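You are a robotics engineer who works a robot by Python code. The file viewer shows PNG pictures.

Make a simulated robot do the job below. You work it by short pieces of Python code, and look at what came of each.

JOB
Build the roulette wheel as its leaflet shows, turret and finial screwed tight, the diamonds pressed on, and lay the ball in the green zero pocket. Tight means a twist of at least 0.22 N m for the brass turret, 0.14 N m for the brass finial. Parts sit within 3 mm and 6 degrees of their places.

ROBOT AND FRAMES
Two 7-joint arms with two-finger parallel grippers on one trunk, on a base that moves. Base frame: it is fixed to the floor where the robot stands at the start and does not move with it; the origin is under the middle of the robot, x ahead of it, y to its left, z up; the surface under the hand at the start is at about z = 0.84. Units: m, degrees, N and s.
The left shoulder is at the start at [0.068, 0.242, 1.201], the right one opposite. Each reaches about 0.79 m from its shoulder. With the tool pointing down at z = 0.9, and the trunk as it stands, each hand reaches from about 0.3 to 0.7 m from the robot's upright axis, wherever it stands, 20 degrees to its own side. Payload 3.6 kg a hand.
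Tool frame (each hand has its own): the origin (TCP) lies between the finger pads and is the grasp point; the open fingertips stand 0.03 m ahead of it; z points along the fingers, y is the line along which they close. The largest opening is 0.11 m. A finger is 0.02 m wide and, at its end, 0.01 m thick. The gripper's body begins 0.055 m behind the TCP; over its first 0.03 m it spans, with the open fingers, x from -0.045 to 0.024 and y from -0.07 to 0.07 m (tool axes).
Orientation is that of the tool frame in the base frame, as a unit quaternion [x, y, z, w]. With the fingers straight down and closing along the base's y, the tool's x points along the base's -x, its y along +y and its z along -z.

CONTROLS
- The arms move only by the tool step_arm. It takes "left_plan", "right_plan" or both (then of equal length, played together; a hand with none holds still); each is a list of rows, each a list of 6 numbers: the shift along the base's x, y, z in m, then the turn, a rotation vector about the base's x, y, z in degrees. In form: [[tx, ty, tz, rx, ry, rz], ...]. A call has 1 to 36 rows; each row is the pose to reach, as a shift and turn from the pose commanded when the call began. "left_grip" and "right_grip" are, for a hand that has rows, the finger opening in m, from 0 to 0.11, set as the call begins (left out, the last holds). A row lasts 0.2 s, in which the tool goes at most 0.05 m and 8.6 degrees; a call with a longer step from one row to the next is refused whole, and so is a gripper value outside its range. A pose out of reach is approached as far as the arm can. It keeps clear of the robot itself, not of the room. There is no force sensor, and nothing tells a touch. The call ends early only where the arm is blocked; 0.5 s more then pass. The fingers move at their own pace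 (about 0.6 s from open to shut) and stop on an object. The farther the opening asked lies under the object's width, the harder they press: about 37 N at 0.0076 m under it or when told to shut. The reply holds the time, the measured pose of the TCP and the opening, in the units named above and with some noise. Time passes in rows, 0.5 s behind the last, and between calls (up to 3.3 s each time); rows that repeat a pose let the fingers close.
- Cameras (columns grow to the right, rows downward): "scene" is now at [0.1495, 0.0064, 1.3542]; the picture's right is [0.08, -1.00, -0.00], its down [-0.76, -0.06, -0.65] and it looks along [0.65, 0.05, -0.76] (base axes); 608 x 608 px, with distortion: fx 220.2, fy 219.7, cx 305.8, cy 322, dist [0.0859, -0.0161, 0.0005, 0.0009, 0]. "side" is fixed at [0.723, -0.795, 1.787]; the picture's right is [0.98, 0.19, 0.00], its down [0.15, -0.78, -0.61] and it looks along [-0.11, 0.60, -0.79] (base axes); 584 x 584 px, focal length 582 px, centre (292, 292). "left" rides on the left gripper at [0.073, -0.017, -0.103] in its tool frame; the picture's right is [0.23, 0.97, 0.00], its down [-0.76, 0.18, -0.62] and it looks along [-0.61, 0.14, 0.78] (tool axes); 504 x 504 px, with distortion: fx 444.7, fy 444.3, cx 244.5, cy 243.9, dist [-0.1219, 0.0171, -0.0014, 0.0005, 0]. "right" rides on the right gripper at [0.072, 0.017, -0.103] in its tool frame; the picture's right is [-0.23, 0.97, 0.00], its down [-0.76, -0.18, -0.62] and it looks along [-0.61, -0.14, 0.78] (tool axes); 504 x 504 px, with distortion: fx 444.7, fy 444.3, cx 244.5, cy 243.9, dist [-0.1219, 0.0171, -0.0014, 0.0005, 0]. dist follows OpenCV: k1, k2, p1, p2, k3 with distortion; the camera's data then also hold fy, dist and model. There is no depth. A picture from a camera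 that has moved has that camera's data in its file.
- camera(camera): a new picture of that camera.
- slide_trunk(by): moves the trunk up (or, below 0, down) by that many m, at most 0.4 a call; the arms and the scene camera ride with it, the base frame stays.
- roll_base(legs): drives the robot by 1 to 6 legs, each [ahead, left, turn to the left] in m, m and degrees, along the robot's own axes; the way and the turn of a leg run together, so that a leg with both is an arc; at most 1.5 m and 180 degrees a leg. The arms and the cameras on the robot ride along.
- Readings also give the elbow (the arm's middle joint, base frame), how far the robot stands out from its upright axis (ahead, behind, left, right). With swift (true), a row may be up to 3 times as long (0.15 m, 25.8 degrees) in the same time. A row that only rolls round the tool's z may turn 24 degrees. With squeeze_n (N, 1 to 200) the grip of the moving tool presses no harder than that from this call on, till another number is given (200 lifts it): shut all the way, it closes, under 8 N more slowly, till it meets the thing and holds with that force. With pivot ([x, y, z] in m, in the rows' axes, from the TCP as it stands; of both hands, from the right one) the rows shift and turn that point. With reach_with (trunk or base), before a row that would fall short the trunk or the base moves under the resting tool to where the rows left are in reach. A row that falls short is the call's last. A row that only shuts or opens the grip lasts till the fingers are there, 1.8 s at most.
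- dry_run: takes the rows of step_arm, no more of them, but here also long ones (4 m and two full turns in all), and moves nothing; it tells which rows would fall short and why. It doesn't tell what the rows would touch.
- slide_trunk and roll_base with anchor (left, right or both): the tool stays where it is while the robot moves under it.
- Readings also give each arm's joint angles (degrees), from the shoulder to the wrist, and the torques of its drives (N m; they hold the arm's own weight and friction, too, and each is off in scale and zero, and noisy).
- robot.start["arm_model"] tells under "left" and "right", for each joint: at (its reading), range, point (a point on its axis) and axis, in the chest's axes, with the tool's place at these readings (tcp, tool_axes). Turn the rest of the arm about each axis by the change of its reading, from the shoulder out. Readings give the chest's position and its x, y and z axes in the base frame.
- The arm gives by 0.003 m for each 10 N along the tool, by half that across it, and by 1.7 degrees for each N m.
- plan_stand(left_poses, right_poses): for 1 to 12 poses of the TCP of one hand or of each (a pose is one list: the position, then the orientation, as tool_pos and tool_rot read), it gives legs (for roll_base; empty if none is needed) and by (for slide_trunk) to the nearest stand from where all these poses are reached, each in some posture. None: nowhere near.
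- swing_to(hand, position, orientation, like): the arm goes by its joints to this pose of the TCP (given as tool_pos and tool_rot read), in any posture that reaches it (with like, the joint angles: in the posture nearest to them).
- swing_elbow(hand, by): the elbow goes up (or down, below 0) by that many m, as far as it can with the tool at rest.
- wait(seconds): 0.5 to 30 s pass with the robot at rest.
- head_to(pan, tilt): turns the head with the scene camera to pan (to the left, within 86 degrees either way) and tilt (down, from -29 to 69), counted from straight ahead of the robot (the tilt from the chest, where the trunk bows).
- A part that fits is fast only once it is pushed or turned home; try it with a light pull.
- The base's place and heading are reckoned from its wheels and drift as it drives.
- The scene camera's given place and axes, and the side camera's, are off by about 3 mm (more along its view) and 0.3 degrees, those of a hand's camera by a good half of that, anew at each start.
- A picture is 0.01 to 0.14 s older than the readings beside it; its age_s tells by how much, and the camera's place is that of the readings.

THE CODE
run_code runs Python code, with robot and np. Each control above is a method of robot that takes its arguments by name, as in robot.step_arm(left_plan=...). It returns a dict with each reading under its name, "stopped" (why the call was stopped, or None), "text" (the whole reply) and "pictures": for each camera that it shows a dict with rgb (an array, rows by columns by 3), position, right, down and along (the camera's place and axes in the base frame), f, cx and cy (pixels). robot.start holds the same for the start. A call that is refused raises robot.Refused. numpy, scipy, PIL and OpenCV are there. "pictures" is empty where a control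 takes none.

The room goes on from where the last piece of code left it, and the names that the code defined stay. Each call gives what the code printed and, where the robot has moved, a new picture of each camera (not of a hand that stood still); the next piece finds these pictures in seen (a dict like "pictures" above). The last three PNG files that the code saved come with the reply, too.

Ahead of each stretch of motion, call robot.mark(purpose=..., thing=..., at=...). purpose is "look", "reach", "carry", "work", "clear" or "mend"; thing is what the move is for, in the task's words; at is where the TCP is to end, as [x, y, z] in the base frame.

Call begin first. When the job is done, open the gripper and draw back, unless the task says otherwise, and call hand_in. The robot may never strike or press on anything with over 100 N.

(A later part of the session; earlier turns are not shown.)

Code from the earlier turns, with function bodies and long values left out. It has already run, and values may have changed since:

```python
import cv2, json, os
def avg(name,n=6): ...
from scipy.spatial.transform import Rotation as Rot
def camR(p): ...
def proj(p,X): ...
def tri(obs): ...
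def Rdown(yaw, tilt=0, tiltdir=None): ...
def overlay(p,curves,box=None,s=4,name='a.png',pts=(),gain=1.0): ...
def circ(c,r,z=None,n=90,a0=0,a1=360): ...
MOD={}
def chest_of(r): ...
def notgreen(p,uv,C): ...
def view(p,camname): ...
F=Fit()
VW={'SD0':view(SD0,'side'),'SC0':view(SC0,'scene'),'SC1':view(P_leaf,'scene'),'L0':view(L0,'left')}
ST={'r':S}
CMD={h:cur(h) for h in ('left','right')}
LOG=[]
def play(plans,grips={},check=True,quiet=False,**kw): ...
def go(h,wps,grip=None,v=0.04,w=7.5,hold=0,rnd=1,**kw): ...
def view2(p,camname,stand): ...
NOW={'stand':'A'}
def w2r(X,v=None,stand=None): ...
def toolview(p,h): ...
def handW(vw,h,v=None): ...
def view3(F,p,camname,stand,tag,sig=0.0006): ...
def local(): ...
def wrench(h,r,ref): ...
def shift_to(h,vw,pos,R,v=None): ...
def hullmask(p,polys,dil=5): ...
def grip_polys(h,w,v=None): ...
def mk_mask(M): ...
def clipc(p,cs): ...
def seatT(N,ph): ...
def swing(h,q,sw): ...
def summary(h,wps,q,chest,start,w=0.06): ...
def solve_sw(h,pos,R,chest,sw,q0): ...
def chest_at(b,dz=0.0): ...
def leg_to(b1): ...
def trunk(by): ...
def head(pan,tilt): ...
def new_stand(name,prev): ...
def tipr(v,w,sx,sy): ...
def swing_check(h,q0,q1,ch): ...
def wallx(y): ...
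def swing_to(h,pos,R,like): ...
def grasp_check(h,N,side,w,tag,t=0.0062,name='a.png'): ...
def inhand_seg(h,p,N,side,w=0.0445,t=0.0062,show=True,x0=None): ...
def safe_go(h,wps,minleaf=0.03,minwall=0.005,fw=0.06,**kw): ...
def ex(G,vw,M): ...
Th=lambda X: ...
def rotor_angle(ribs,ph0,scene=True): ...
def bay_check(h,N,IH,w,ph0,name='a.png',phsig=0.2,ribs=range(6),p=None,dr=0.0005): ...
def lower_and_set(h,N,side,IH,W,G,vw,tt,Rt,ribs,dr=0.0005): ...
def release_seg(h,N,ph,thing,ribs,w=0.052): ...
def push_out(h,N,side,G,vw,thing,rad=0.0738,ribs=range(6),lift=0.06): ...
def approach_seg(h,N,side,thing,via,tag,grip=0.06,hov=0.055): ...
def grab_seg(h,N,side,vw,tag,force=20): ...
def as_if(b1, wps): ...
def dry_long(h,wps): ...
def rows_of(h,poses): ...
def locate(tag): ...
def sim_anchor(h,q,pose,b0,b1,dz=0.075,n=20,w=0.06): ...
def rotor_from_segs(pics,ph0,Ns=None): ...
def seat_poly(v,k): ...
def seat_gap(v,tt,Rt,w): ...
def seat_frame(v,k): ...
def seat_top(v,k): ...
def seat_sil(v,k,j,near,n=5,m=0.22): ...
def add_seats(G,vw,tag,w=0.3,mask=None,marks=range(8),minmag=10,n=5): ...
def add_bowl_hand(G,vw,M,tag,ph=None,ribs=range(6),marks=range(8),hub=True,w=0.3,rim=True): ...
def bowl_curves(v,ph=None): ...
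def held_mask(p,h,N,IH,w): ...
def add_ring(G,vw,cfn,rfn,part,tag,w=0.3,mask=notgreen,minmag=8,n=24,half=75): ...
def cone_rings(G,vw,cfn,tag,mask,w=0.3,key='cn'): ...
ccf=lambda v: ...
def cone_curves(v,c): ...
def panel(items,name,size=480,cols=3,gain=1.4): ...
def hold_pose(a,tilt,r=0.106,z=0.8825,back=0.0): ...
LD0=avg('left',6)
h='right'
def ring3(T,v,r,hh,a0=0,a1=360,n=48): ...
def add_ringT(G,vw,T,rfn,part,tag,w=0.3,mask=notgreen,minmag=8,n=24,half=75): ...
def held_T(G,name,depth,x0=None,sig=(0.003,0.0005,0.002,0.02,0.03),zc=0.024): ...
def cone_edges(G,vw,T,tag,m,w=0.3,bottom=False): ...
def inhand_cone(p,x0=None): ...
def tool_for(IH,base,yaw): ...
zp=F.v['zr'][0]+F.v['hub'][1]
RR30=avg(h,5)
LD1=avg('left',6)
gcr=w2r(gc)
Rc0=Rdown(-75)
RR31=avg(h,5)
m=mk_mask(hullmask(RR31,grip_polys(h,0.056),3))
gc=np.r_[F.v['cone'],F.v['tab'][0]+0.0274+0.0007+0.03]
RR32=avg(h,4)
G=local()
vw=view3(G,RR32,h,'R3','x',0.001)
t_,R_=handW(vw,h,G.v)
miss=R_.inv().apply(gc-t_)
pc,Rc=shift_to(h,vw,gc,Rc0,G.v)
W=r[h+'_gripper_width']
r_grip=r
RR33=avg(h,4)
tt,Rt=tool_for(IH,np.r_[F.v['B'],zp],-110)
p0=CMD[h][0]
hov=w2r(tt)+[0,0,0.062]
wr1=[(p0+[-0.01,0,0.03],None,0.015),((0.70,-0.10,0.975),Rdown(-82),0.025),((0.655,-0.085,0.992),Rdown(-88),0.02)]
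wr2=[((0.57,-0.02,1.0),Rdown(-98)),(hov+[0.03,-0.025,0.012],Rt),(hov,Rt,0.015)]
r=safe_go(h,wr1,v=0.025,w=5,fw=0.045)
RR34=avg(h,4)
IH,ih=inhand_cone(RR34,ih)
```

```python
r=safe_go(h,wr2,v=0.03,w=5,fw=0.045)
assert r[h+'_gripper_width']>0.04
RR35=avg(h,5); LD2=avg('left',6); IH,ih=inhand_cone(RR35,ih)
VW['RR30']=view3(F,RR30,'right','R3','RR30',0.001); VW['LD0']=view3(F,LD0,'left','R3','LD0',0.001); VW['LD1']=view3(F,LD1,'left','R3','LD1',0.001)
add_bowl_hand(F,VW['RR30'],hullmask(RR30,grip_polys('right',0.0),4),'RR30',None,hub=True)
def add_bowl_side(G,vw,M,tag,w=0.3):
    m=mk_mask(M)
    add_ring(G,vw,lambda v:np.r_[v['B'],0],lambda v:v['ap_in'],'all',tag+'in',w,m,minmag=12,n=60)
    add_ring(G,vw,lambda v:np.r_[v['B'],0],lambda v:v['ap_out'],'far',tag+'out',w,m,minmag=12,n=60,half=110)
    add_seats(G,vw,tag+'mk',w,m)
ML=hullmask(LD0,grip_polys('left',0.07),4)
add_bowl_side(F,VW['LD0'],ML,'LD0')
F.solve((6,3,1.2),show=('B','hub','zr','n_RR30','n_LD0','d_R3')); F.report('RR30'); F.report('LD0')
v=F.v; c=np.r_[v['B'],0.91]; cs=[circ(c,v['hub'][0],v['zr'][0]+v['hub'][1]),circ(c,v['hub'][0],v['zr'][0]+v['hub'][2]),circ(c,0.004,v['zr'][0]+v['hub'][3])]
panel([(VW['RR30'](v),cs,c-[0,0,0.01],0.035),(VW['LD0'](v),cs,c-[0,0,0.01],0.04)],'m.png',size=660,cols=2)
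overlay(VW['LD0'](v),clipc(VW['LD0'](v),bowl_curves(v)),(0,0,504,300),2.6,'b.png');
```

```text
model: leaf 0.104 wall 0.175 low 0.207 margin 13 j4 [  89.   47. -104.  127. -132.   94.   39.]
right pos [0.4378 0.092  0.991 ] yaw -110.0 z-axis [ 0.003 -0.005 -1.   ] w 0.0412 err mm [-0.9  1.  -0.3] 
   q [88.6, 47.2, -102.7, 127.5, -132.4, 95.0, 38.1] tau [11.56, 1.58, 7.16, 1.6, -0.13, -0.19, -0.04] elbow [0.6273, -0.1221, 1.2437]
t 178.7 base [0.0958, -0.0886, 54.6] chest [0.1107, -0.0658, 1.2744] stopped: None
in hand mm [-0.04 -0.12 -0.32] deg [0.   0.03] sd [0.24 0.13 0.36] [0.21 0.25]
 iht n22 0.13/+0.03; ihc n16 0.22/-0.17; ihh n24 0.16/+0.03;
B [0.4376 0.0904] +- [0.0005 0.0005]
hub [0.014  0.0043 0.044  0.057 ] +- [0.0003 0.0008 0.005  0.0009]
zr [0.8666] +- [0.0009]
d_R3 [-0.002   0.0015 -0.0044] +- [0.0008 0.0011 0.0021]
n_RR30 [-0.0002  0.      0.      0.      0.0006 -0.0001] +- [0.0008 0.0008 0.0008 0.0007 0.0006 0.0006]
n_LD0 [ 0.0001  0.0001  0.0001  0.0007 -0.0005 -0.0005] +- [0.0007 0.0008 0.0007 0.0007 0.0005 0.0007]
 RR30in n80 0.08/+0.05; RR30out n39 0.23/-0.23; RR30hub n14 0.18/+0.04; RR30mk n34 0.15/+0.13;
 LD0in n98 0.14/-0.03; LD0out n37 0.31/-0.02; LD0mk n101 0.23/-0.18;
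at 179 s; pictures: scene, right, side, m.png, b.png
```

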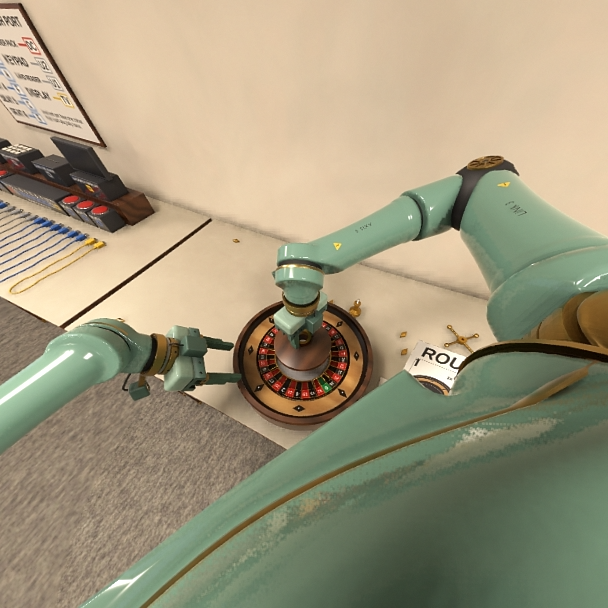

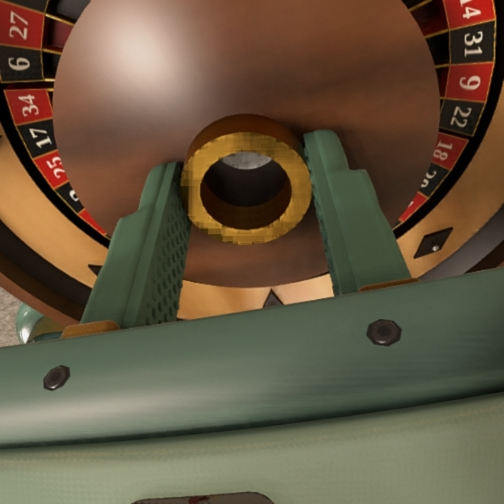

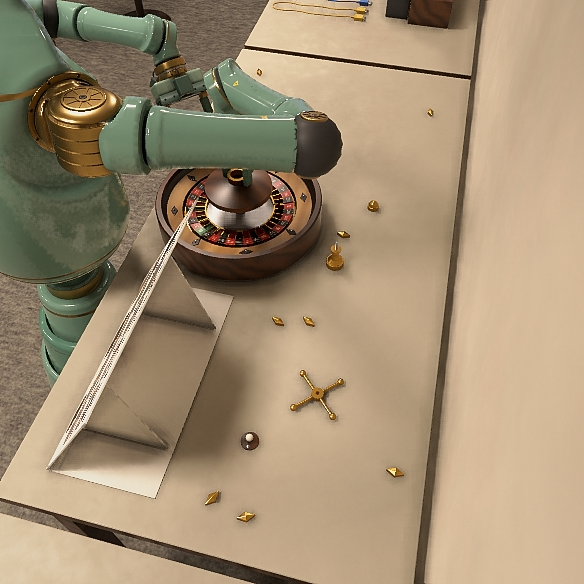

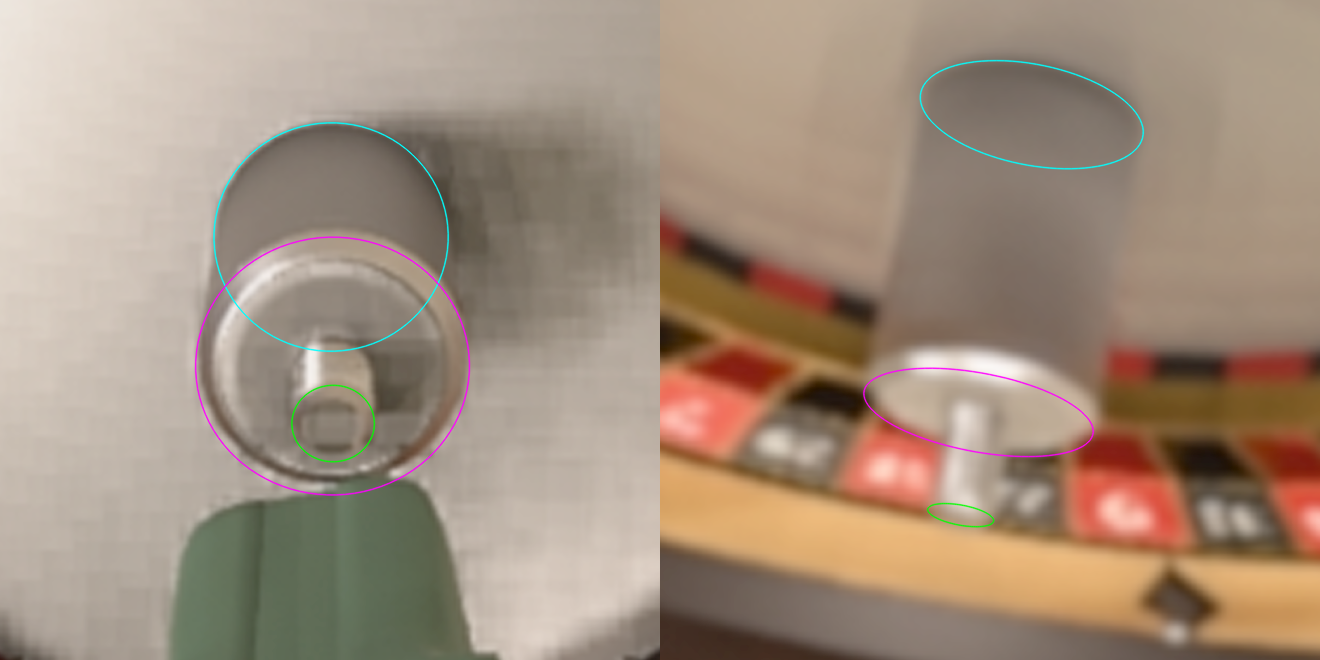

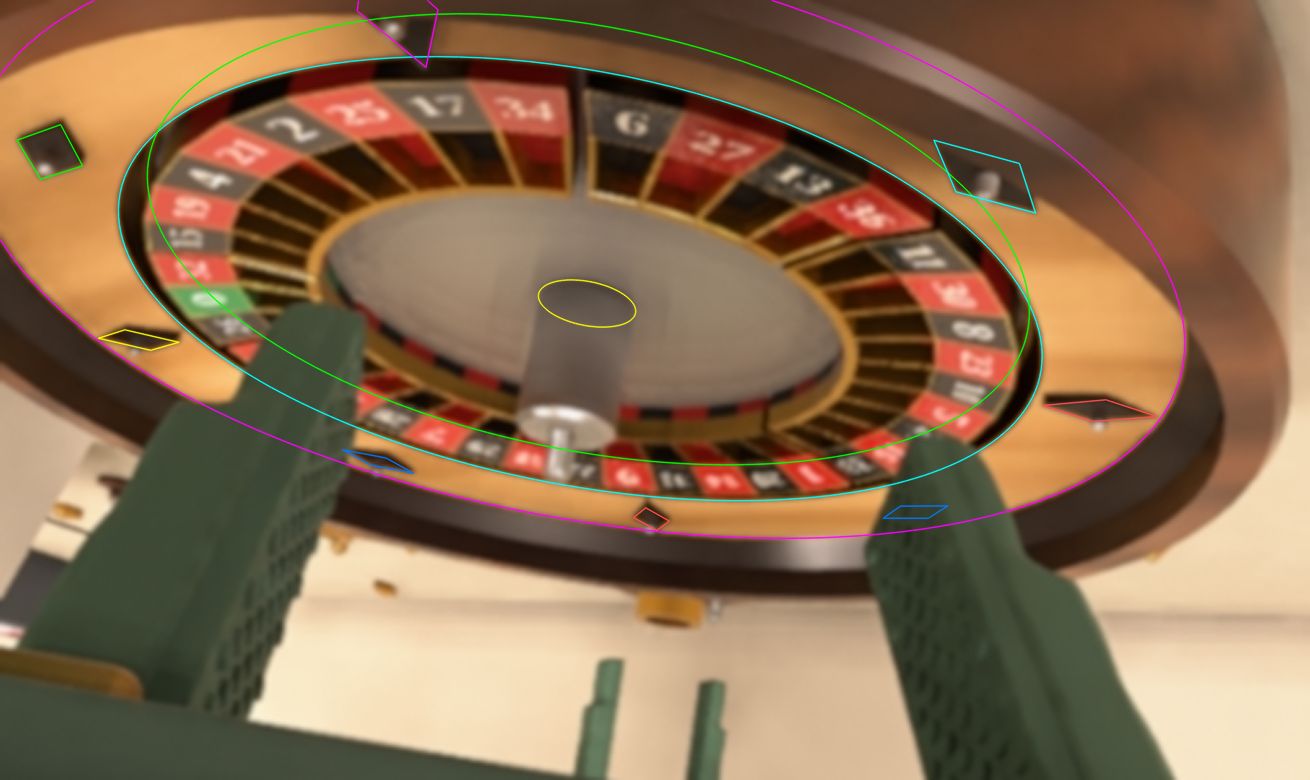

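```python
def cone_mask(p,IH,w):
    tvv=toolview(p,'right')(F.v); X=np.r_[circ([0,0,0],0.0716,0.0,n=60),circ([0,0,0],0.0716,0.0108,n=60)]
    return hullmask(p,grip_polys('right',w)+[proj(tvv,IH[0]+IH[1].apply(X))],4)
def centre_check(p,M,IH,base_z,yaw,name='a.png',extra=None):
    G=local(); vw=view3(G,p,'right',NOW['stand'],'x',0.0015); add_bowl_hand(G,vw,M,'b',None,hub=False)
    if extra: extra(G,vw)
    G.solve((7,3,1.2),show=False); G.report(); v=G.v
    tt,Rt=tool_for(IH,np.r_[v['B'],base_z],yaw); t_,R_=handW(vw,'right',v); b=t_+R_.apply(IH[0]); ax=(R_*IH[1]).apply([0,0,1])
    print('base off mm',((b-np.r_[v['B'],base_z])*1e3).round(2),'lean deg',np.degrees(ax[:2]).round(2),'n',(v['n_x'][3:]*1e3).round(1))
    if name: q=vw(v); overlay(q,clipc(q,bowl_curves(v)),(0,0,504,330),2.4,name,gain=1.3)
    return G,vw,tt,Rt
zp=F.v['zr'][0]+F.v['hub'][1]
G,vw,tt,Rt=centre_check(RR35,cone_mask(RR35,IH,W),IH,zp,-110,name=None)
pc,Rc=shift_to(h,vw,tt+[0,0,0.042],Rt,G.v)
r=go(h,[(pc+[0,0,0.01],Rc,0.008),(pc,None,0.006)]); ref=r
RR36=avg(h,4); G,vw,tt,Rt=centre_check(RR36,cone_mask(RR36,IH,W),IH,zp,-110)
```

```text
bin n51 0.07/+0.07; bout n22 0.27/-0.27; bmk n14 0.20/-0.04;
base off mm [ 0.69  1.33 61.24] lean deg [-0.1  0.3] n [1.6 0.5 0.6]
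right pos [0.4401 0.0913 0.973 ] yaw -109.8 z-axis [-0.002  0.003 -1.   ] w 0.0412 err mm [2.  1.9 1. ] 
   q [85.9, 47.2, -103.6, 126.5, -134.6, 92.6, 38.9] tau [11.6, 1.56, 7.05, 1.71, -0.16, -0.17, -0.04] elbow [0.623, -0.1231, 1.2338]
t 180.0 base [0.0958, -0.0886, 54.6] chest [0.1107, -0.0657, 1.2744] stopped: None
 bin n40 0.06/+0.06; bout n12 0.30/-0.30; bmk n10 0.17/-0.07;
base off mm [ 0.66  0.83 42.11] lean deg [ 0.1  -0.14] n [0.2 0.2 0.1]
at 180 s; pictures: scene, right, side, a.png
```

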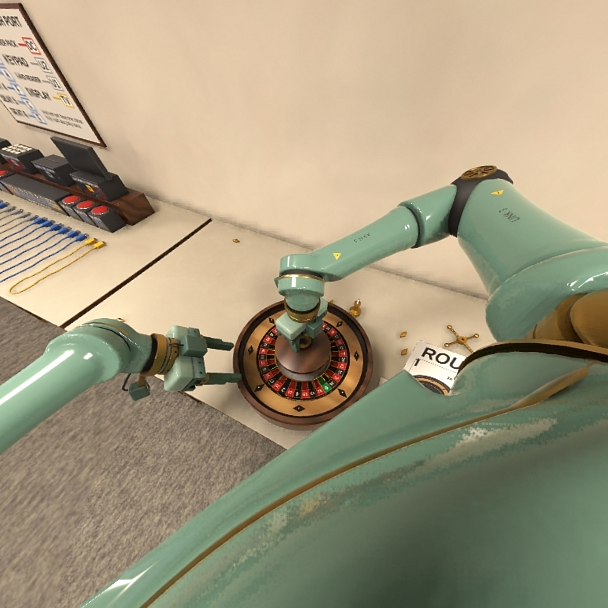

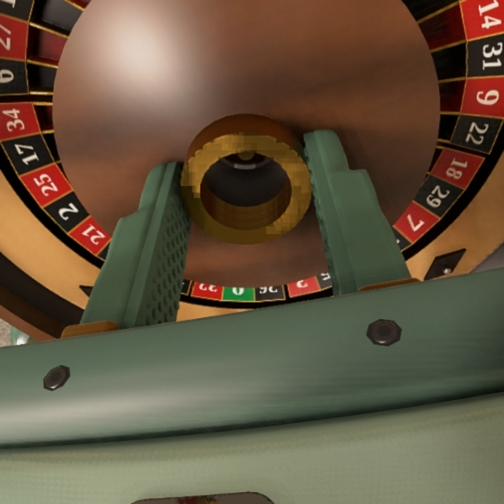

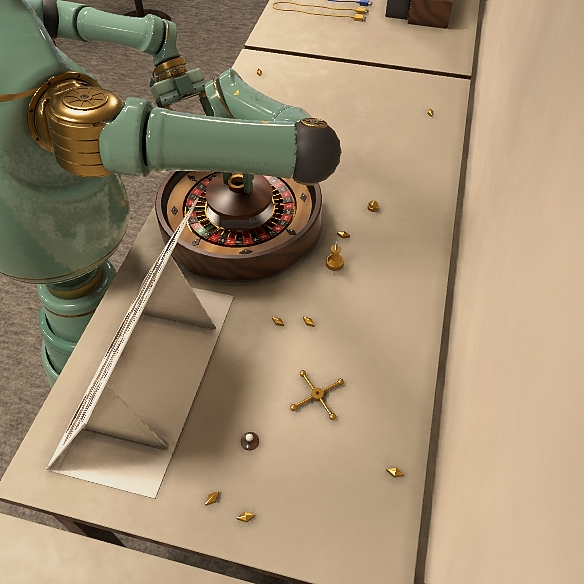

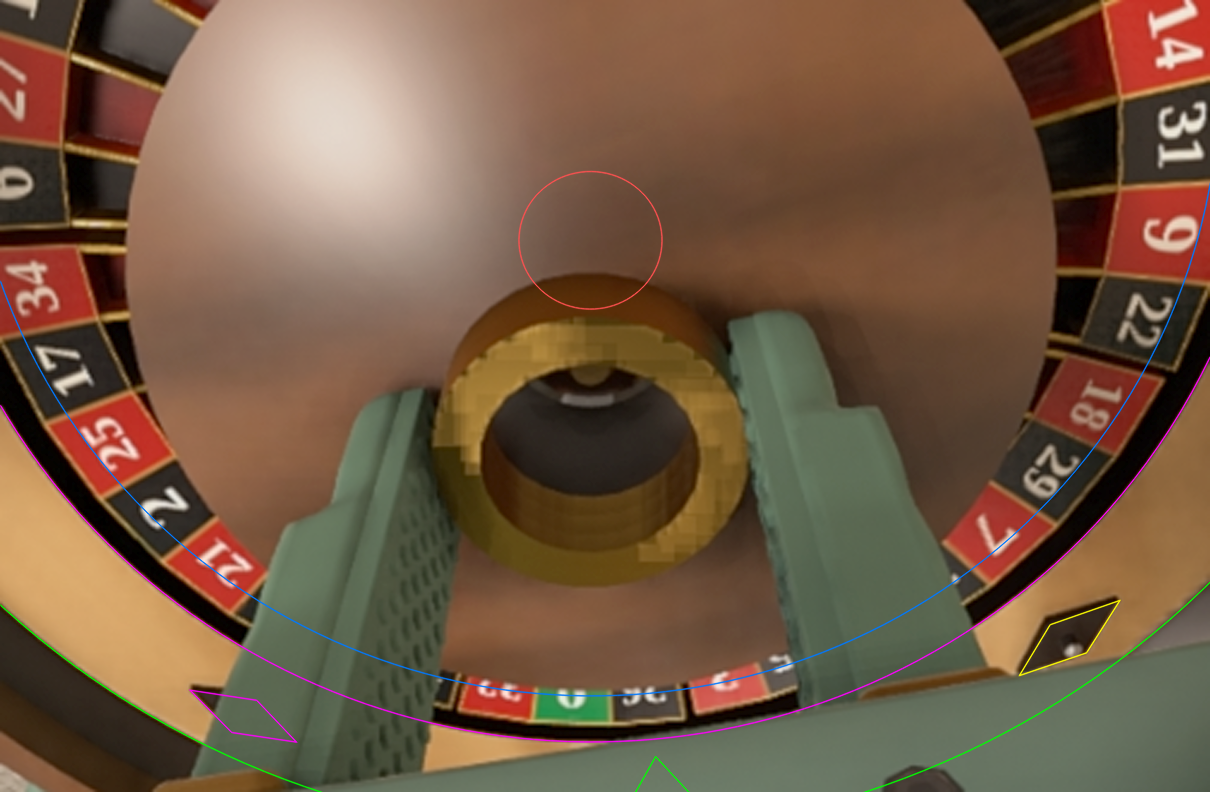

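```python
pc,Rc=shift_to(h,vw,tt,Rt,G.v)
r=go(h,[(pc+[0,0,0.040],Rc,0.003),(pc+[0,0,0.030],None,0.005)]); f=wrench(h,r,ref); print('force',f)
RR37=avg(h,4); IH,ih=inhand_cone(RR37,ih); G,vw,tt,Rt=centre_check(RR37,cone_mask(RR37,IH,W),IH,zp,-110,name=None)
t_,R_=handW(vw,h,G.v)
if f[2]<3 and (t_-tt)[2]<0.0325:
    pc,Rc=shift_to(h,vw,tt,Rt,G.v)
    r=go(h,[(pc+[0,0,0.012],Rc,0.008),(pc+[0,0,0.003],None,0.005),(pc,None,0.003)]); print('force',wrench(h,r,ref))
    RR38=avg(h,4); IH,ih=inhand_cone(RR38,ih); G,vw,tt,Rt=centre_check(RR38,cone_mask(RR38,IH,W),IH,zp,-110)
```

```text
right pos [0.4375 0.0893 0.9605] yaw -109.8 z-axis [-0.001  0.004 -1.   ] w 0.0412 err mm [0.1 0.6 0.6] 
   q [84.4, 46.9, -104.3, 126.1, -136.2, 91.5, 39.7] tau [11.55, 1.43, 6.71, 2.0, 0.07, -0.08, -0.04] elbow [0.6223, -0.1203, 1.2285]
t 181.7 base [0.0958, -0.0886, 54.6] chest [0.1108, -0.0656, 1.2744] stopped: None
force [ 0.7  0.9 -0.2]
in hand mm [ 0.06 -0.12 -0.66] deg [-0.04  0.1 ] sd [0.25 0.14 0.37] [0.21 0.24]
 iht n22 0.09/+0.02; ihc n11 0.09/-0.07; ihh n17 0.12/+0.08;
 bin n31 0.05/+0.03; bout n9 0.33/-0.33; bmk n5 0.20/+0.20;
base off mm [-0.72 -0.51 30.76] lean deg [-0.01 -0.23] n [1.2 0.7 0.2]
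right pos [0.4378 0.0892 0.9293] yaw -109.7 z-axis [-0.002 -0.004 -1.   ] w 0.0412 err mm [-0.3 -0.2  0.1] 
   q [80.6, 45.5, -105.7, 122.7, -138.7, 88.7, 40.0] tau [11.41, 1.61, 6.2, 2.28, 0.04, -0.14, -0.06] elbow [0.6205, -0.1189, 1.2098]
t 183.3 base [0.0958, -0.0886, 54.6] chest [0.1106, -0.066, 1.2744] stopped: None
force [0.8 0.9 0.8]
in hand mm [-0.02 -0.15 -0.64] deg [ 0.06 -0.42] sd [0.3  0.15 0.41] [0.25 0.45]
 iht n18 0.31/+0.08; ihc n10 0.24/-0.24; ihh n17 0.17/+0.08;
 bin n11 0.07/+0.07; bout n2 0.54/-0.54;
base off mm [-0.8   0.19  0.45] lean deg [0.22 0.67] n [ 0.8 -0.5  0.2]
at 183 s; pictures: scene, right, side, a.png
```

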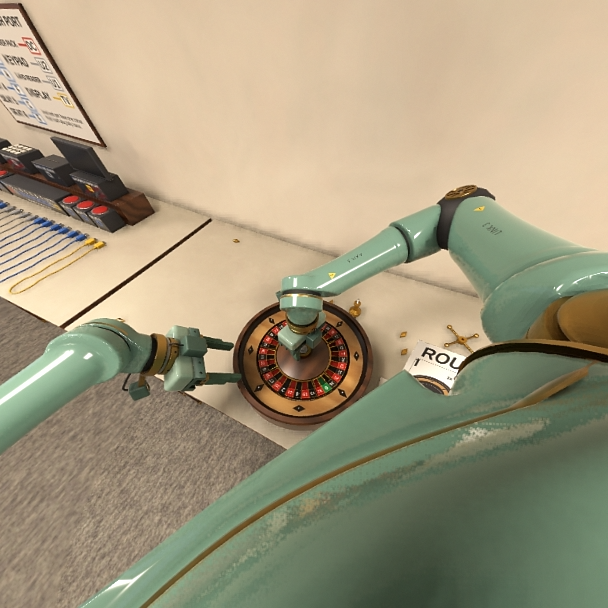

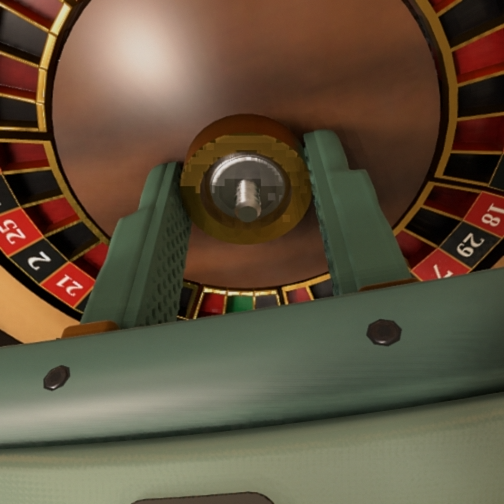

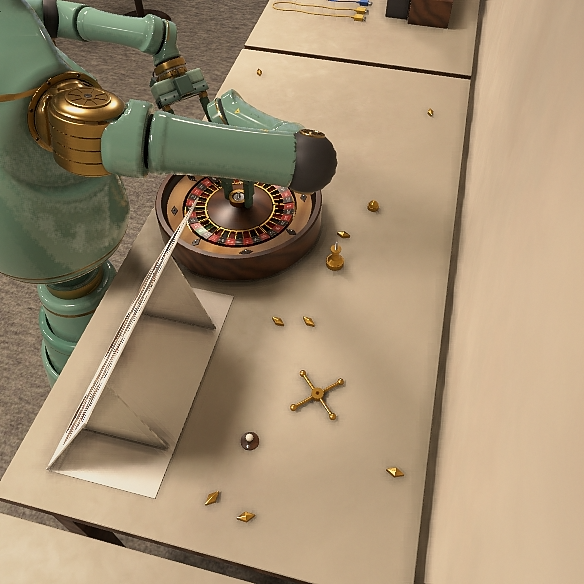

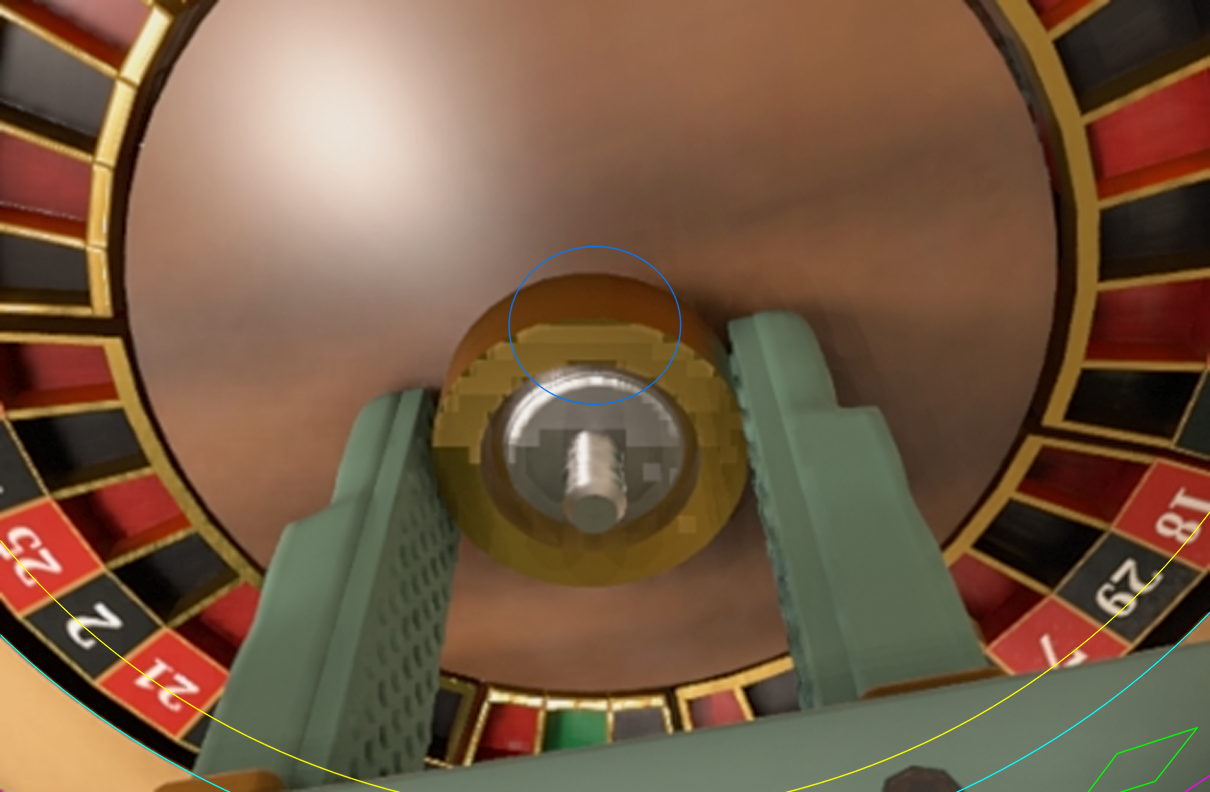

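```python
ALL={}
def reg(nm,cn,st):
    if nm in globals():
        if nm not in VW: VW[nm]=view(globals()[nm],'side') if cn=='side' else view2(globals()[nm],cn,st)
        ALL[nm]=cn
for i in range(0,12): reg('RR%d'%i,'right','R') if i<=11 else None
for i in range(12,17): reg('RR%d'%i,'right','R')
for i in range(17,23): reg('RR%d'%i,'right','R2')
for i in range(23,28): reg('RR%d'%i,'right','A2')
for i in range(28,39): reg('RR%d'%i,'right','R3')
for nm in ['SD0','SD3','SD6','SD8']: reg(nm,'side',None)
for nm,st in [('LC0','R2'),('LC1','A2'),('LC2','A2'),('LA1','A'),('LA2','A'),('LA0','A'),('RA0','A'),('R0','A'),('R1','A'),('L0','A'),('LB1','A'),('LB2','A')]: reg(nm,'left' if nm[0]=='L' else 'right',st)
def seen_in(c,maxd=0.7,side=('SD8',)):
    out=[]
    for nm,cn in ALL.items():
        q=VW[nm](F.v); Y=(np.asarray(c)-q['position'])@camR(q).T
        if Y[2]<0.05: continue
        uv=proj(q,np.asarray(c)[None])[0]
        if cn=='side':
            if nm in side: out.append(nm)
        elif np.hypot(*Y[:2])<0.85*Y[2] and 5<uv[0]<499 and 5<uv[1]<(343-uv[0]*0.155 if cn=='right' else 258+uv[0]*0.16) and Y[2]<maxd: out.append(nm)
    return out
c=np.array([0.66,0.0,0.875]); nms=seen_in(c); print(nms)
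panel([(VW[nm](F.v),[],c,0.05) for nm in nms],'m.png',size=440,cols=3)
```

```text
['RR0', 'RR19', 'SD8', 'LA0', 'L0']
at 183 s; pictures: m.png
```

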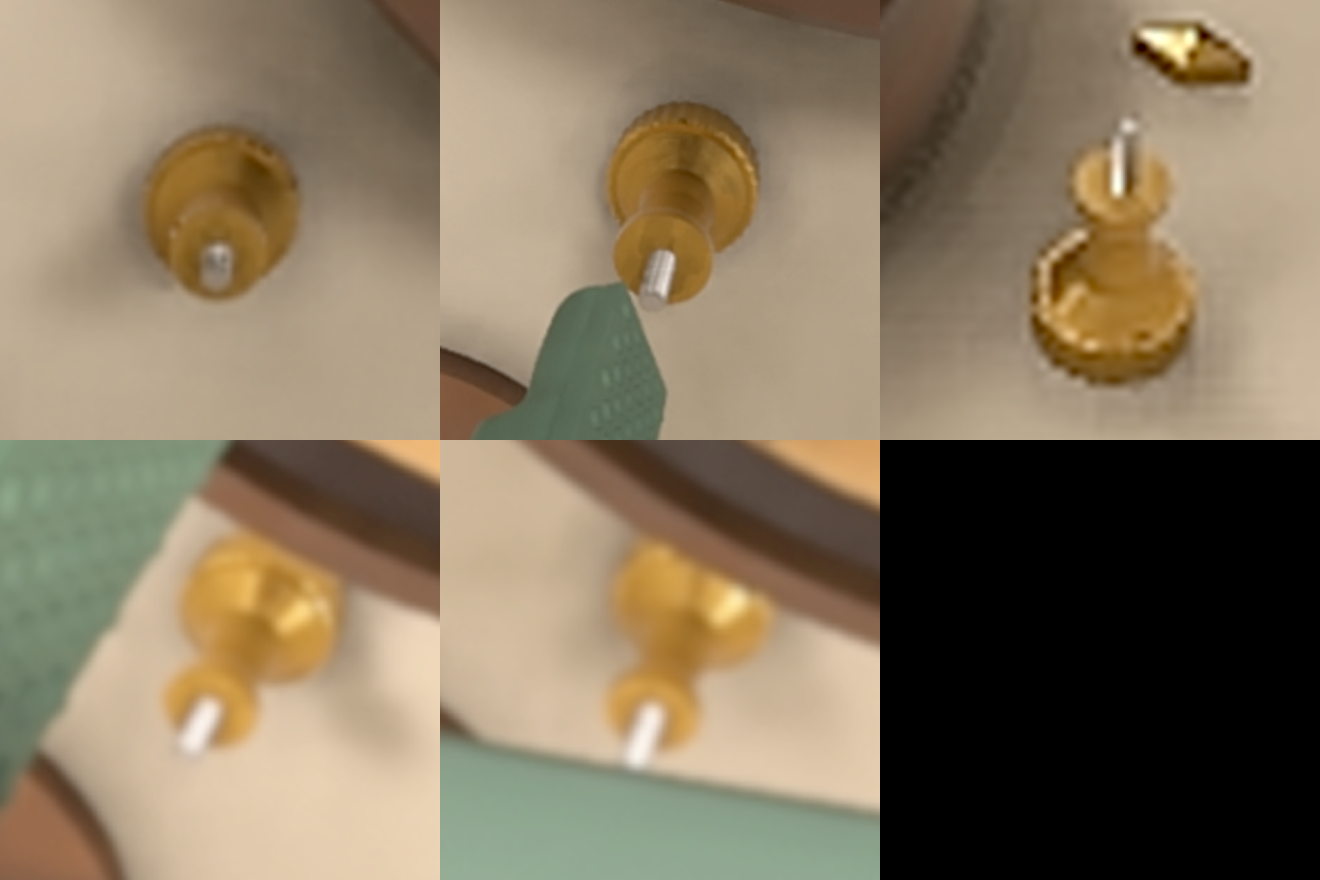

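```python
def pix(q,c,hm,size,x,y):
    """panel pixel -> picture pixel"""
    Y=(np.asarray(c)-q['position'])@camR(q).T; uv=proj(q,np.asarray(c)[None])[0]; half=hm*q['f']/Y[2]; s=size/(2*half)
    return np.array([(x%size+.5)/s-.5+uv[0]-half,(y%size+.5)/s-.5+uv[1]-half])
Q={nm:VW[nm](F.v) for nm in nms}
print(tri([(Q[n],pix(Q[n],c,0.05,440,*xy)) for n,xy in [('RR0',(214,275)),('RR19',(652,297)),('SD8',(1127,127)),('LA0',(191,743))]]))
print(tri([(Q[n],pix(Q[n],c,0.05,440,*xy)) for n,xy in [('RR0',(218,252)),('RR19',(662,258)),('SD8',(1122,185)),('LA0',(211,703)),('L0',(653,710))]]))
```

```text
(array([0.663 , 0.0015, 0.9051]), [array([ 1.21, -0.51]), array([-0.08, -0.25]), array([-0.1 ,  0.54]), array([-0.4 ,  1.28])])
(array([0.6633, 0.0011, 0.8875]), [array([ 0.38, -0.16]), array([-0.51,  0.13]), array([0.02, 0.1 ]), array([-0.04,  0.37]), array([ 0.07, -0.13])])
at 183 s; pictures: none, as the robot has not moved
```

```python
F.par('tur',[0.6632,0.0012],[0.004,0.004]); F.par('tr',[0.018,0.013,0.0108,0.0485,0.003,0.066],[0.003]*6)  # foot r, foot h, flange r, flange h, stud r, stud top
turT=lambda v,X:X+np.r_[v['tur'],v['tab'][0]]
def tur_curves(v,T):
    rf,hf,rl,hl,rs,hs=v['tr']; return [ring3(T,v,rf,0),ring3(T,v,rf,hf),ring3(T,v,rl,hl),ring3(T,v,rs,hs),ring3(T,v,rs,hl)]
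def behind(T,rfn,margin_px=2):
    """mask: drops points that fall inside the projected discs rfn -> list of (r,h)"""
    def f(p,uv,C,v=None):
        ok=np.ones(len(uv),bool)
        for poly in rfn(p):
            H=cv2.convexHull(poly.astype(np.float32)); ok&=np.array([cv2.pointPolygonTest(H,(float(a),float(b)),True)<-margin_px for a,b in uv])
        return ok
    return f
def AND(*ms): return lambda p,uv,C:np.logical_and.reduce([m(p,uv,C) for m in ms])
def tur_edges(G,vw,T,tag,m,w=0.3,foot=True):
    v=G.v; rf,hf,rl,hl,rs,hs=v['tr']
    top=lambda p:[proj(p,np.r_[ring3(T,G.v,rl,hl),ring3(T,G.v,0.008,0.025),ring3(T,G.v,rs,hs)])]
    stud=lambda p:[proj(p,np.r_[ring3(T,G.v,rs,hl),ring3(T,G.v,rs,hs)])]
    if foot: add_ringT(G,vw,T,lambda v:(v['tr'][0],0),'near',tag+'b',w,m,n=14,minmag=6)
    add_ringT(G,vw,T,lambda v:(v['tr'][0],v['tr'][1]),'far',tag+'f',w,AND(m,behind(T,top)),n=20,half=85,minmag=6)
    add_ringT(G,vw,T,lambda v:(v['tr'][2],v['tr'][3]),'all',tag+'l',w,AND(m,behind(T,stud)),n=10,minmag=6)
for nm in ['RR0','RR19','SD8']: tur_edges(F,VW[nm],turT,nm+'tr',notgreen)
for n,xy in [('RR0',(214,275)),('RR19',(652,297)),('SD8',(1127,127)),('LA0',(191,743))]:
    F.point(VW[n],lambda v:turT(v,np.array([[0,0,v['tr'][5]]])),pix(Q[n],c,0.05,440,*xy)[None],w=0.4,tag=n+'trp')
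F.solve((3,2,1.2),show=('tur','tr')); 
for nm in ['RR0','RR19','SD8']: F.report(nm+'tr')
panel([(VW[nm](F.v),tur_curves(F.v,turT),c,0.045) for nm in nms],'m.png',size=440,cols=3)
```

```text
tur [0.6635 0.0009] +- [0.0007 0.0007]
tr [0.0187 0.0122 0.0109 0.0492 0.003  0.0658] +- [0.0003 0.002  0.0002 0.0011 0.003  0.0013]
 RR0trb n15 0.12/-0.01; RR0trf n10 0.21/-0.15; RR0trl n16 0.19/+0.08; RR0trp n2 0.38/+0.12;
 RR19trb n15 0.26/+0.26; RR19trf n10 0.21/-0.13; RR19trl n12 0.14/-0.09; RR19trp n2 0.18/+0.18;
 SD8trb n15 0.14/-0.00; SD8trf n3 0.61/-0.61; SD8trl n17 0.16/+0.07; SD8trp n2 0.44/+0.44;
at 183 s; pictures: m.png
```

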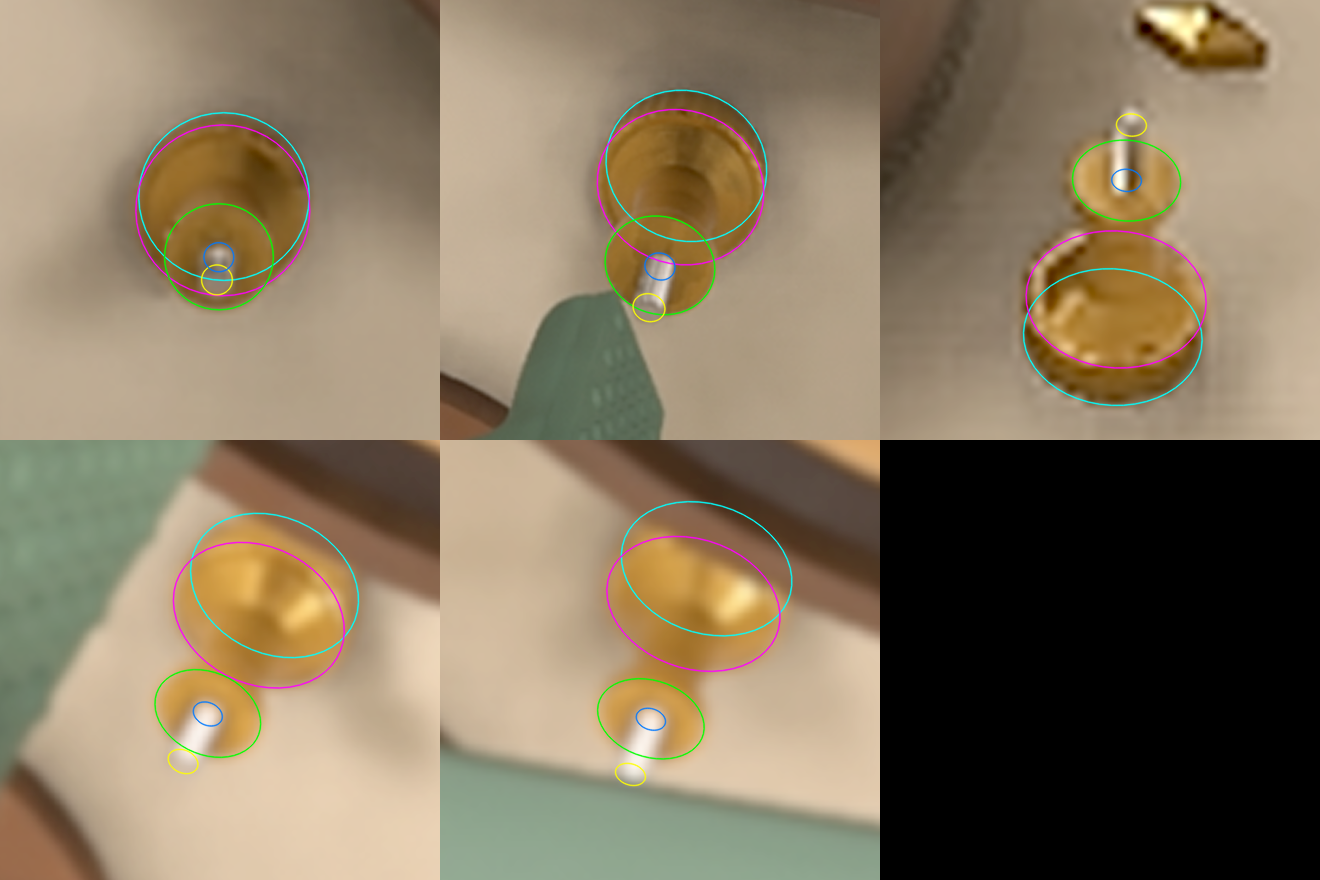

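```python
print(MOD['right']['lo'],MOD['right']['hi'])
p0,Rc=CMD[h]
robot.mark(purpose="clear", thing="cone", at=list(p0+[0,0,0.05]))
r=play({h:[(p0,Rc),(p0+[0,0,0.004],Rc),(p0+[0,0,0.018],Rc),(p0+[0,0,0.038],Rc)]},{h:0.052},quiet=True)
RR39=avg(h,5); LD3=avg('left',6)
G=local(); vw=view3(G,RR39,h,'R3','x',0.0015); M=hullmask(RR39,grip_polys(h,0.052),3); add_bowl_hand(G,vw,M,'b',None,hub=False)
vl=view3(G,LD3,'left','R3','y',0.0015); add_bowl_side(G,vl,hullmask(LD3,grip_polys('left',0.07)+[np.array([[130,100],[300,100],[300,300],[130,300]])],4),'l')
G.par('cs',[0,0,0,0,0],[0.003,0.003,0.003,0.03,0.03])
coneT=lambda v,X:Rot.from_rotvec(np.r_[v['cs'][3:],0]).apply(X)+np.r_[v['B'],zp]+v['cs'][:3]
cone_edges(G,vw,coneT,'c',mk_mask(M)); add_ringT(G,vl,coneT,lambda v:(v['cn'][2],v['cn'][3]),'all','lc',0.3,notgreen,n=12)
G.solve((6,3,1.2),show=('cs',)); G.report()
cs=lambda v:[coneT(v,C) for C in cone_curves(v,np.zeros(3))]
panel([(vw(G.v),cs(G.v),np.r_[F.v['B'],0.895],0.09),(vl(G.v),cs(G.v),np.r_[F.v['B'],0.895],0.09)],'m.png',size=660,cols=2)
gt=np.r_[F.v['tur'],F.v['tab'][0]+0.0025+0.03]; gtr=w2r(gt); Rg=Rdown(-10)
robot.mark(purpose="reach", thing="turret", at=list(gtr))
if abs(G.v['cs'][2])<0.002:
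    r=safe_go(h,[(p0+[0.02,-0.008,0.062],Rdown(-100)),(gtr+[-0.04,0.015,0.12],Rdown(-25)),(gtr+[0,0,0.085],Rg),(gtr+[0,0,0.04],Rg,0.02)],v=0.04,w=8.2)
    RR40=avg(h,5); VW['RR40']=view3(F,RR40,h,'R3','RR40',0.001); tur_edges(F,VW['RR40'],turT,'RR40tr',mk_mask(hullmask(RR40,grip_polys(h,0.052),3)))
    F.solve((8,4,2,1.2),show=('tur','tr','n_RR40')); F.report('RR40')
    panel([(VW['RR40'](F.v),tur_curves(F.v,turT),c,0.05)],'a.png',size=800)
```

```text
[ -66.  -23. -147.    2. -164. -164. -172.] [170. 147. 147. 144. 164. 164. 172.]
cs [-0.001  -0.0007  0.0001 -0.0153  0.0109] +- [0.0004 0.0005 0.0004 0.0061 0.0068]
 bin n35 0.06/-0.01; bout n8 0.26/-0.26; lin n71 0.18/-0.12; lout n18 0.31/-0.07; lmk n74 0.18/-0.13; ct n16 0.28/+0.28; cc n19 0.23/-0.21; ch n24 0.13/+0.04; lc n20 0.26/+0.11;
model: leaf 0.101 wall 0.186 low 0.128 margin 17 j4 [  94.   68. -123.  100. -115.   67. -100.]
right pos [0.6655 0.0021 0.9102] yaw -10.1 z-axis [-0.004  0.002 -1.   ] w 0.0526 err mm [ 0.4  0.2 -1.6] 
   q [92.4, 68.4, -121.0, 99.3, -115.1, 67.7, -100.7] tau [10.43, 1.65, 6.87, 0.54, -0.15, -0.16, 0.0] elbow [0.627, -0.2404, 1.256]
t 188.4 base [0.0958, -0.0886, 54.5] chest [0.1108, -0.0652, 1.2793] stopped: None
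tur [0.6635 0.001 ] +- [0.0007 0.0007]
tr [0.0187 0.0116 0.011  0.0493 0.003  0.0658] +- [0.0003 0.0017 0.0002 0.0008 0.003  0.0013]
n_RR40 [-0.     -0.     -0.     -0.0003 -0.      0.    ] +- [0.0008 0.0008 0.0008 0.0007 0.0007 0.0009]
 RR40trb n15 0.17/+0.06; RR40trf n5 0.47/-0.47; RR40trl n15 0.11/+0.04;
at 188 s; pictures: scene, right, side, m.png, a.png
```

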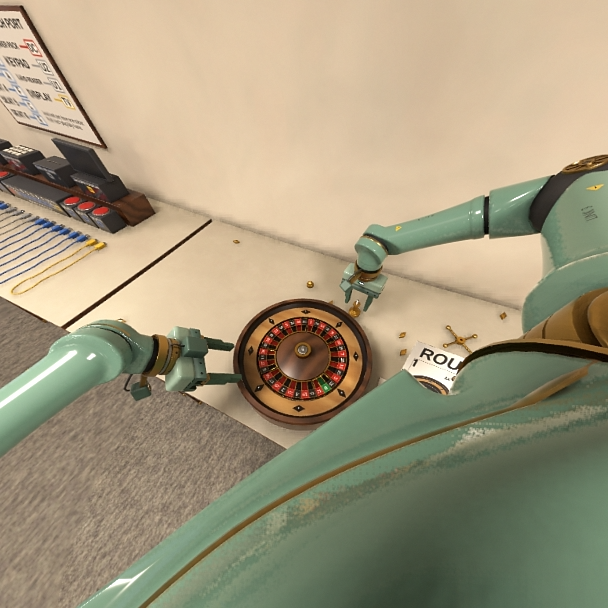

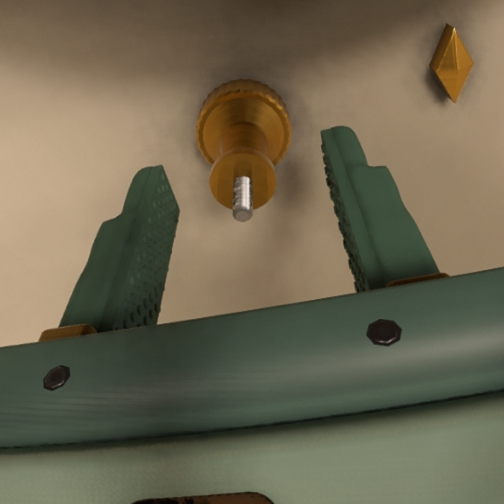

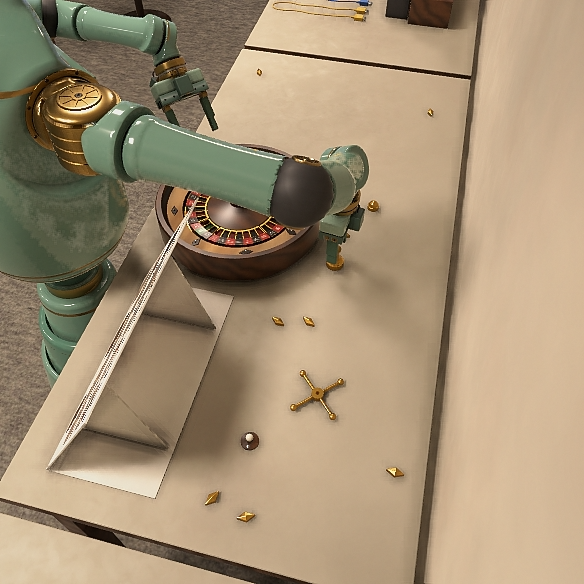

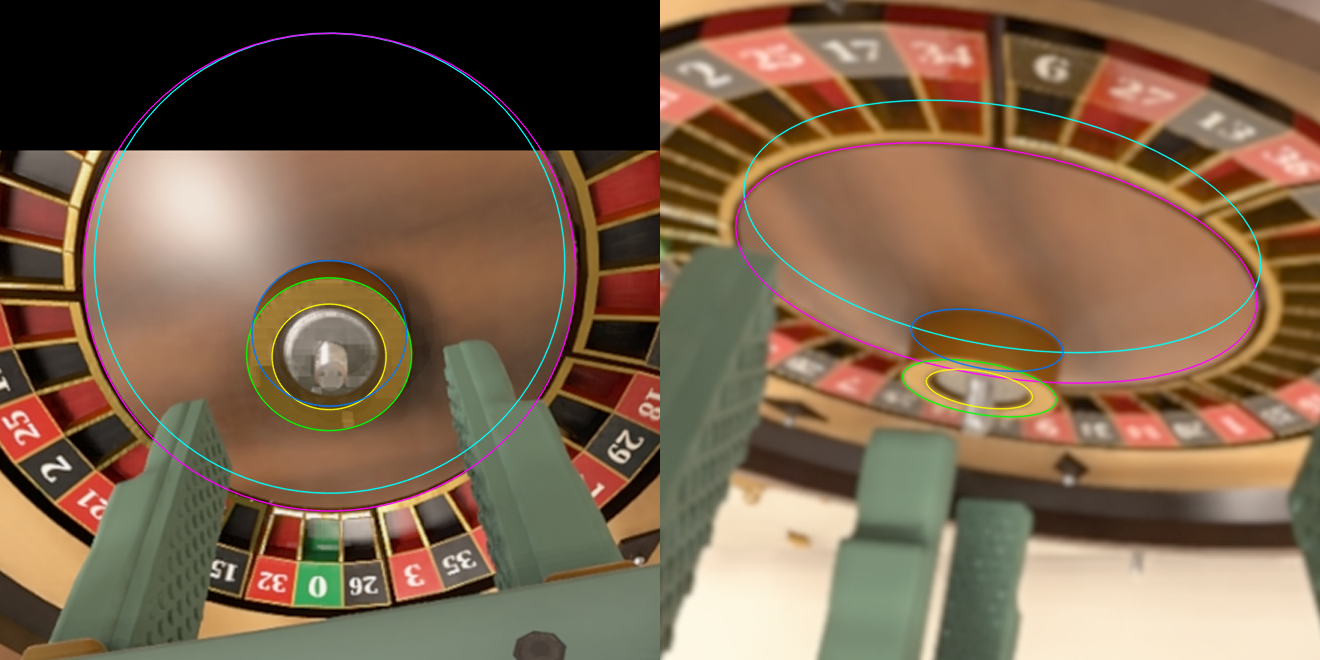

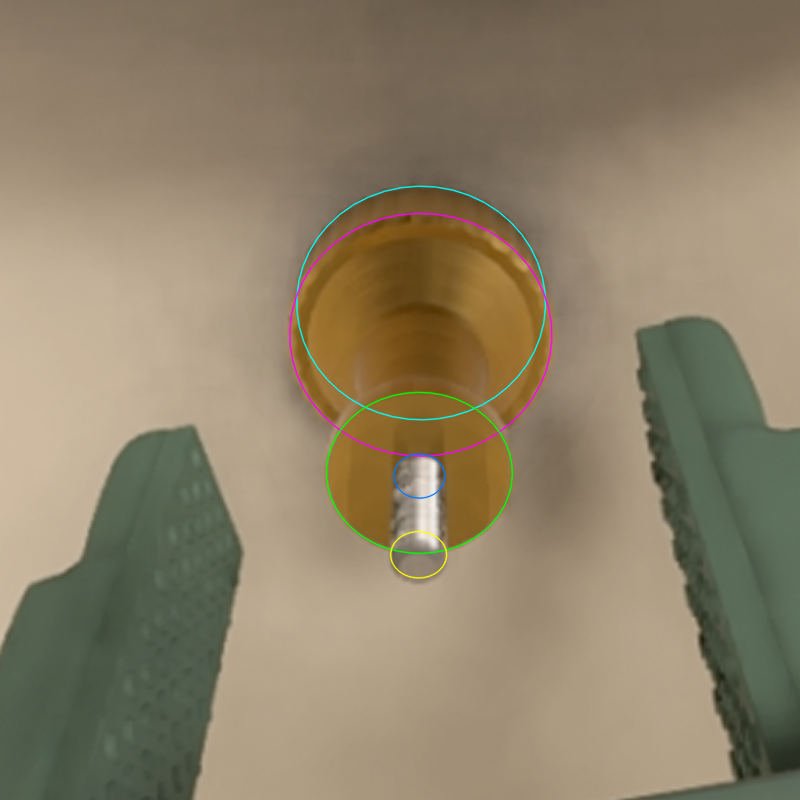

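```python
gt=np.r_[F.v['tur'],F.v['tab'][0]+0.0025+0.03]
pc,Rc=shift_to(h,VW['RR40'],gt,Rg)
r=safe_go(h,[(pc+[0,0,0.014],Rc,0.016),(pc,None,0.008)])
RR41=avg(h,5); VW['RR41']=view3(F,RR41,h,'R3','RR41',0.001); tur_edges(F,VW['RR41'],turT,'RR41tr',mk_mask(hullmask(RR41,grip_polys(h,0.052),3)))
F.solve((7,3,1.2),show=('tur','tr','n_RR41')); F.report('RR41')
gt=np.r_[F.v['tur'],F.v['tab'][0]+0.0025+0.03]; t_,R_=handW(VW['RR41'],h); miss=R_.inv().apply(gt-t_); print('miss',miss*1e3,np.degrees((Rg*R_.inv()).as_rotvec()))
panel([(VW['RR41'](F.v),tur_curves(F.v,turT),c,0.04)],'a.png',size=900)
```

```text
model: leaf 0.103 wall 0.186 low 0.088 margin 26 j3 [  86.   65. -121.   95. -115.   61.  -98.]
right pos [0.6652 0.0016 0.871 ] yaw -10.0 z-axis [ 0.006 -0.005 -1.   ] w 0.0526 err mm [ 0.5  0.6 -0.6] 
   q [86.1, 64.9, -120.8, 94.9, -115.3, 61.4, -97.8] tau [10.1, 2.66, 6.1, 0.21, -0.02, -0.21, -0.07] elbow [0.628, -0.2245, 1.241]
t 189.7 base [0.0958, -0.0886, 54.6] chest [0.1108, -0.0651, 1.2793] stopped: None
tur [0.6636 0.001 ] +- [0.0007 0.0007]
tr [0.0187 0.0118 0.011  0.049  0.003  0.0657] +- [0.0003 0.0012 0.0001 0.0006 0.003  0.0013]
n_RR41 [ 0.      0.     -0.      0.0003  0.0001 -0.0001] +- [0.0008 0.0008 0.0008 0.0006 0.0005 0.0008]
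 RR41trb n14 0.23/+0.02; RR41trf n12 0.33/+0.15; RR41trl n15 0.11/-0.07;
miss [-0.4236  0.2025 -0.5996] [0.2783 0.3438 0.1967]
at 190 s; pictures: scene, right, side, a.png
```

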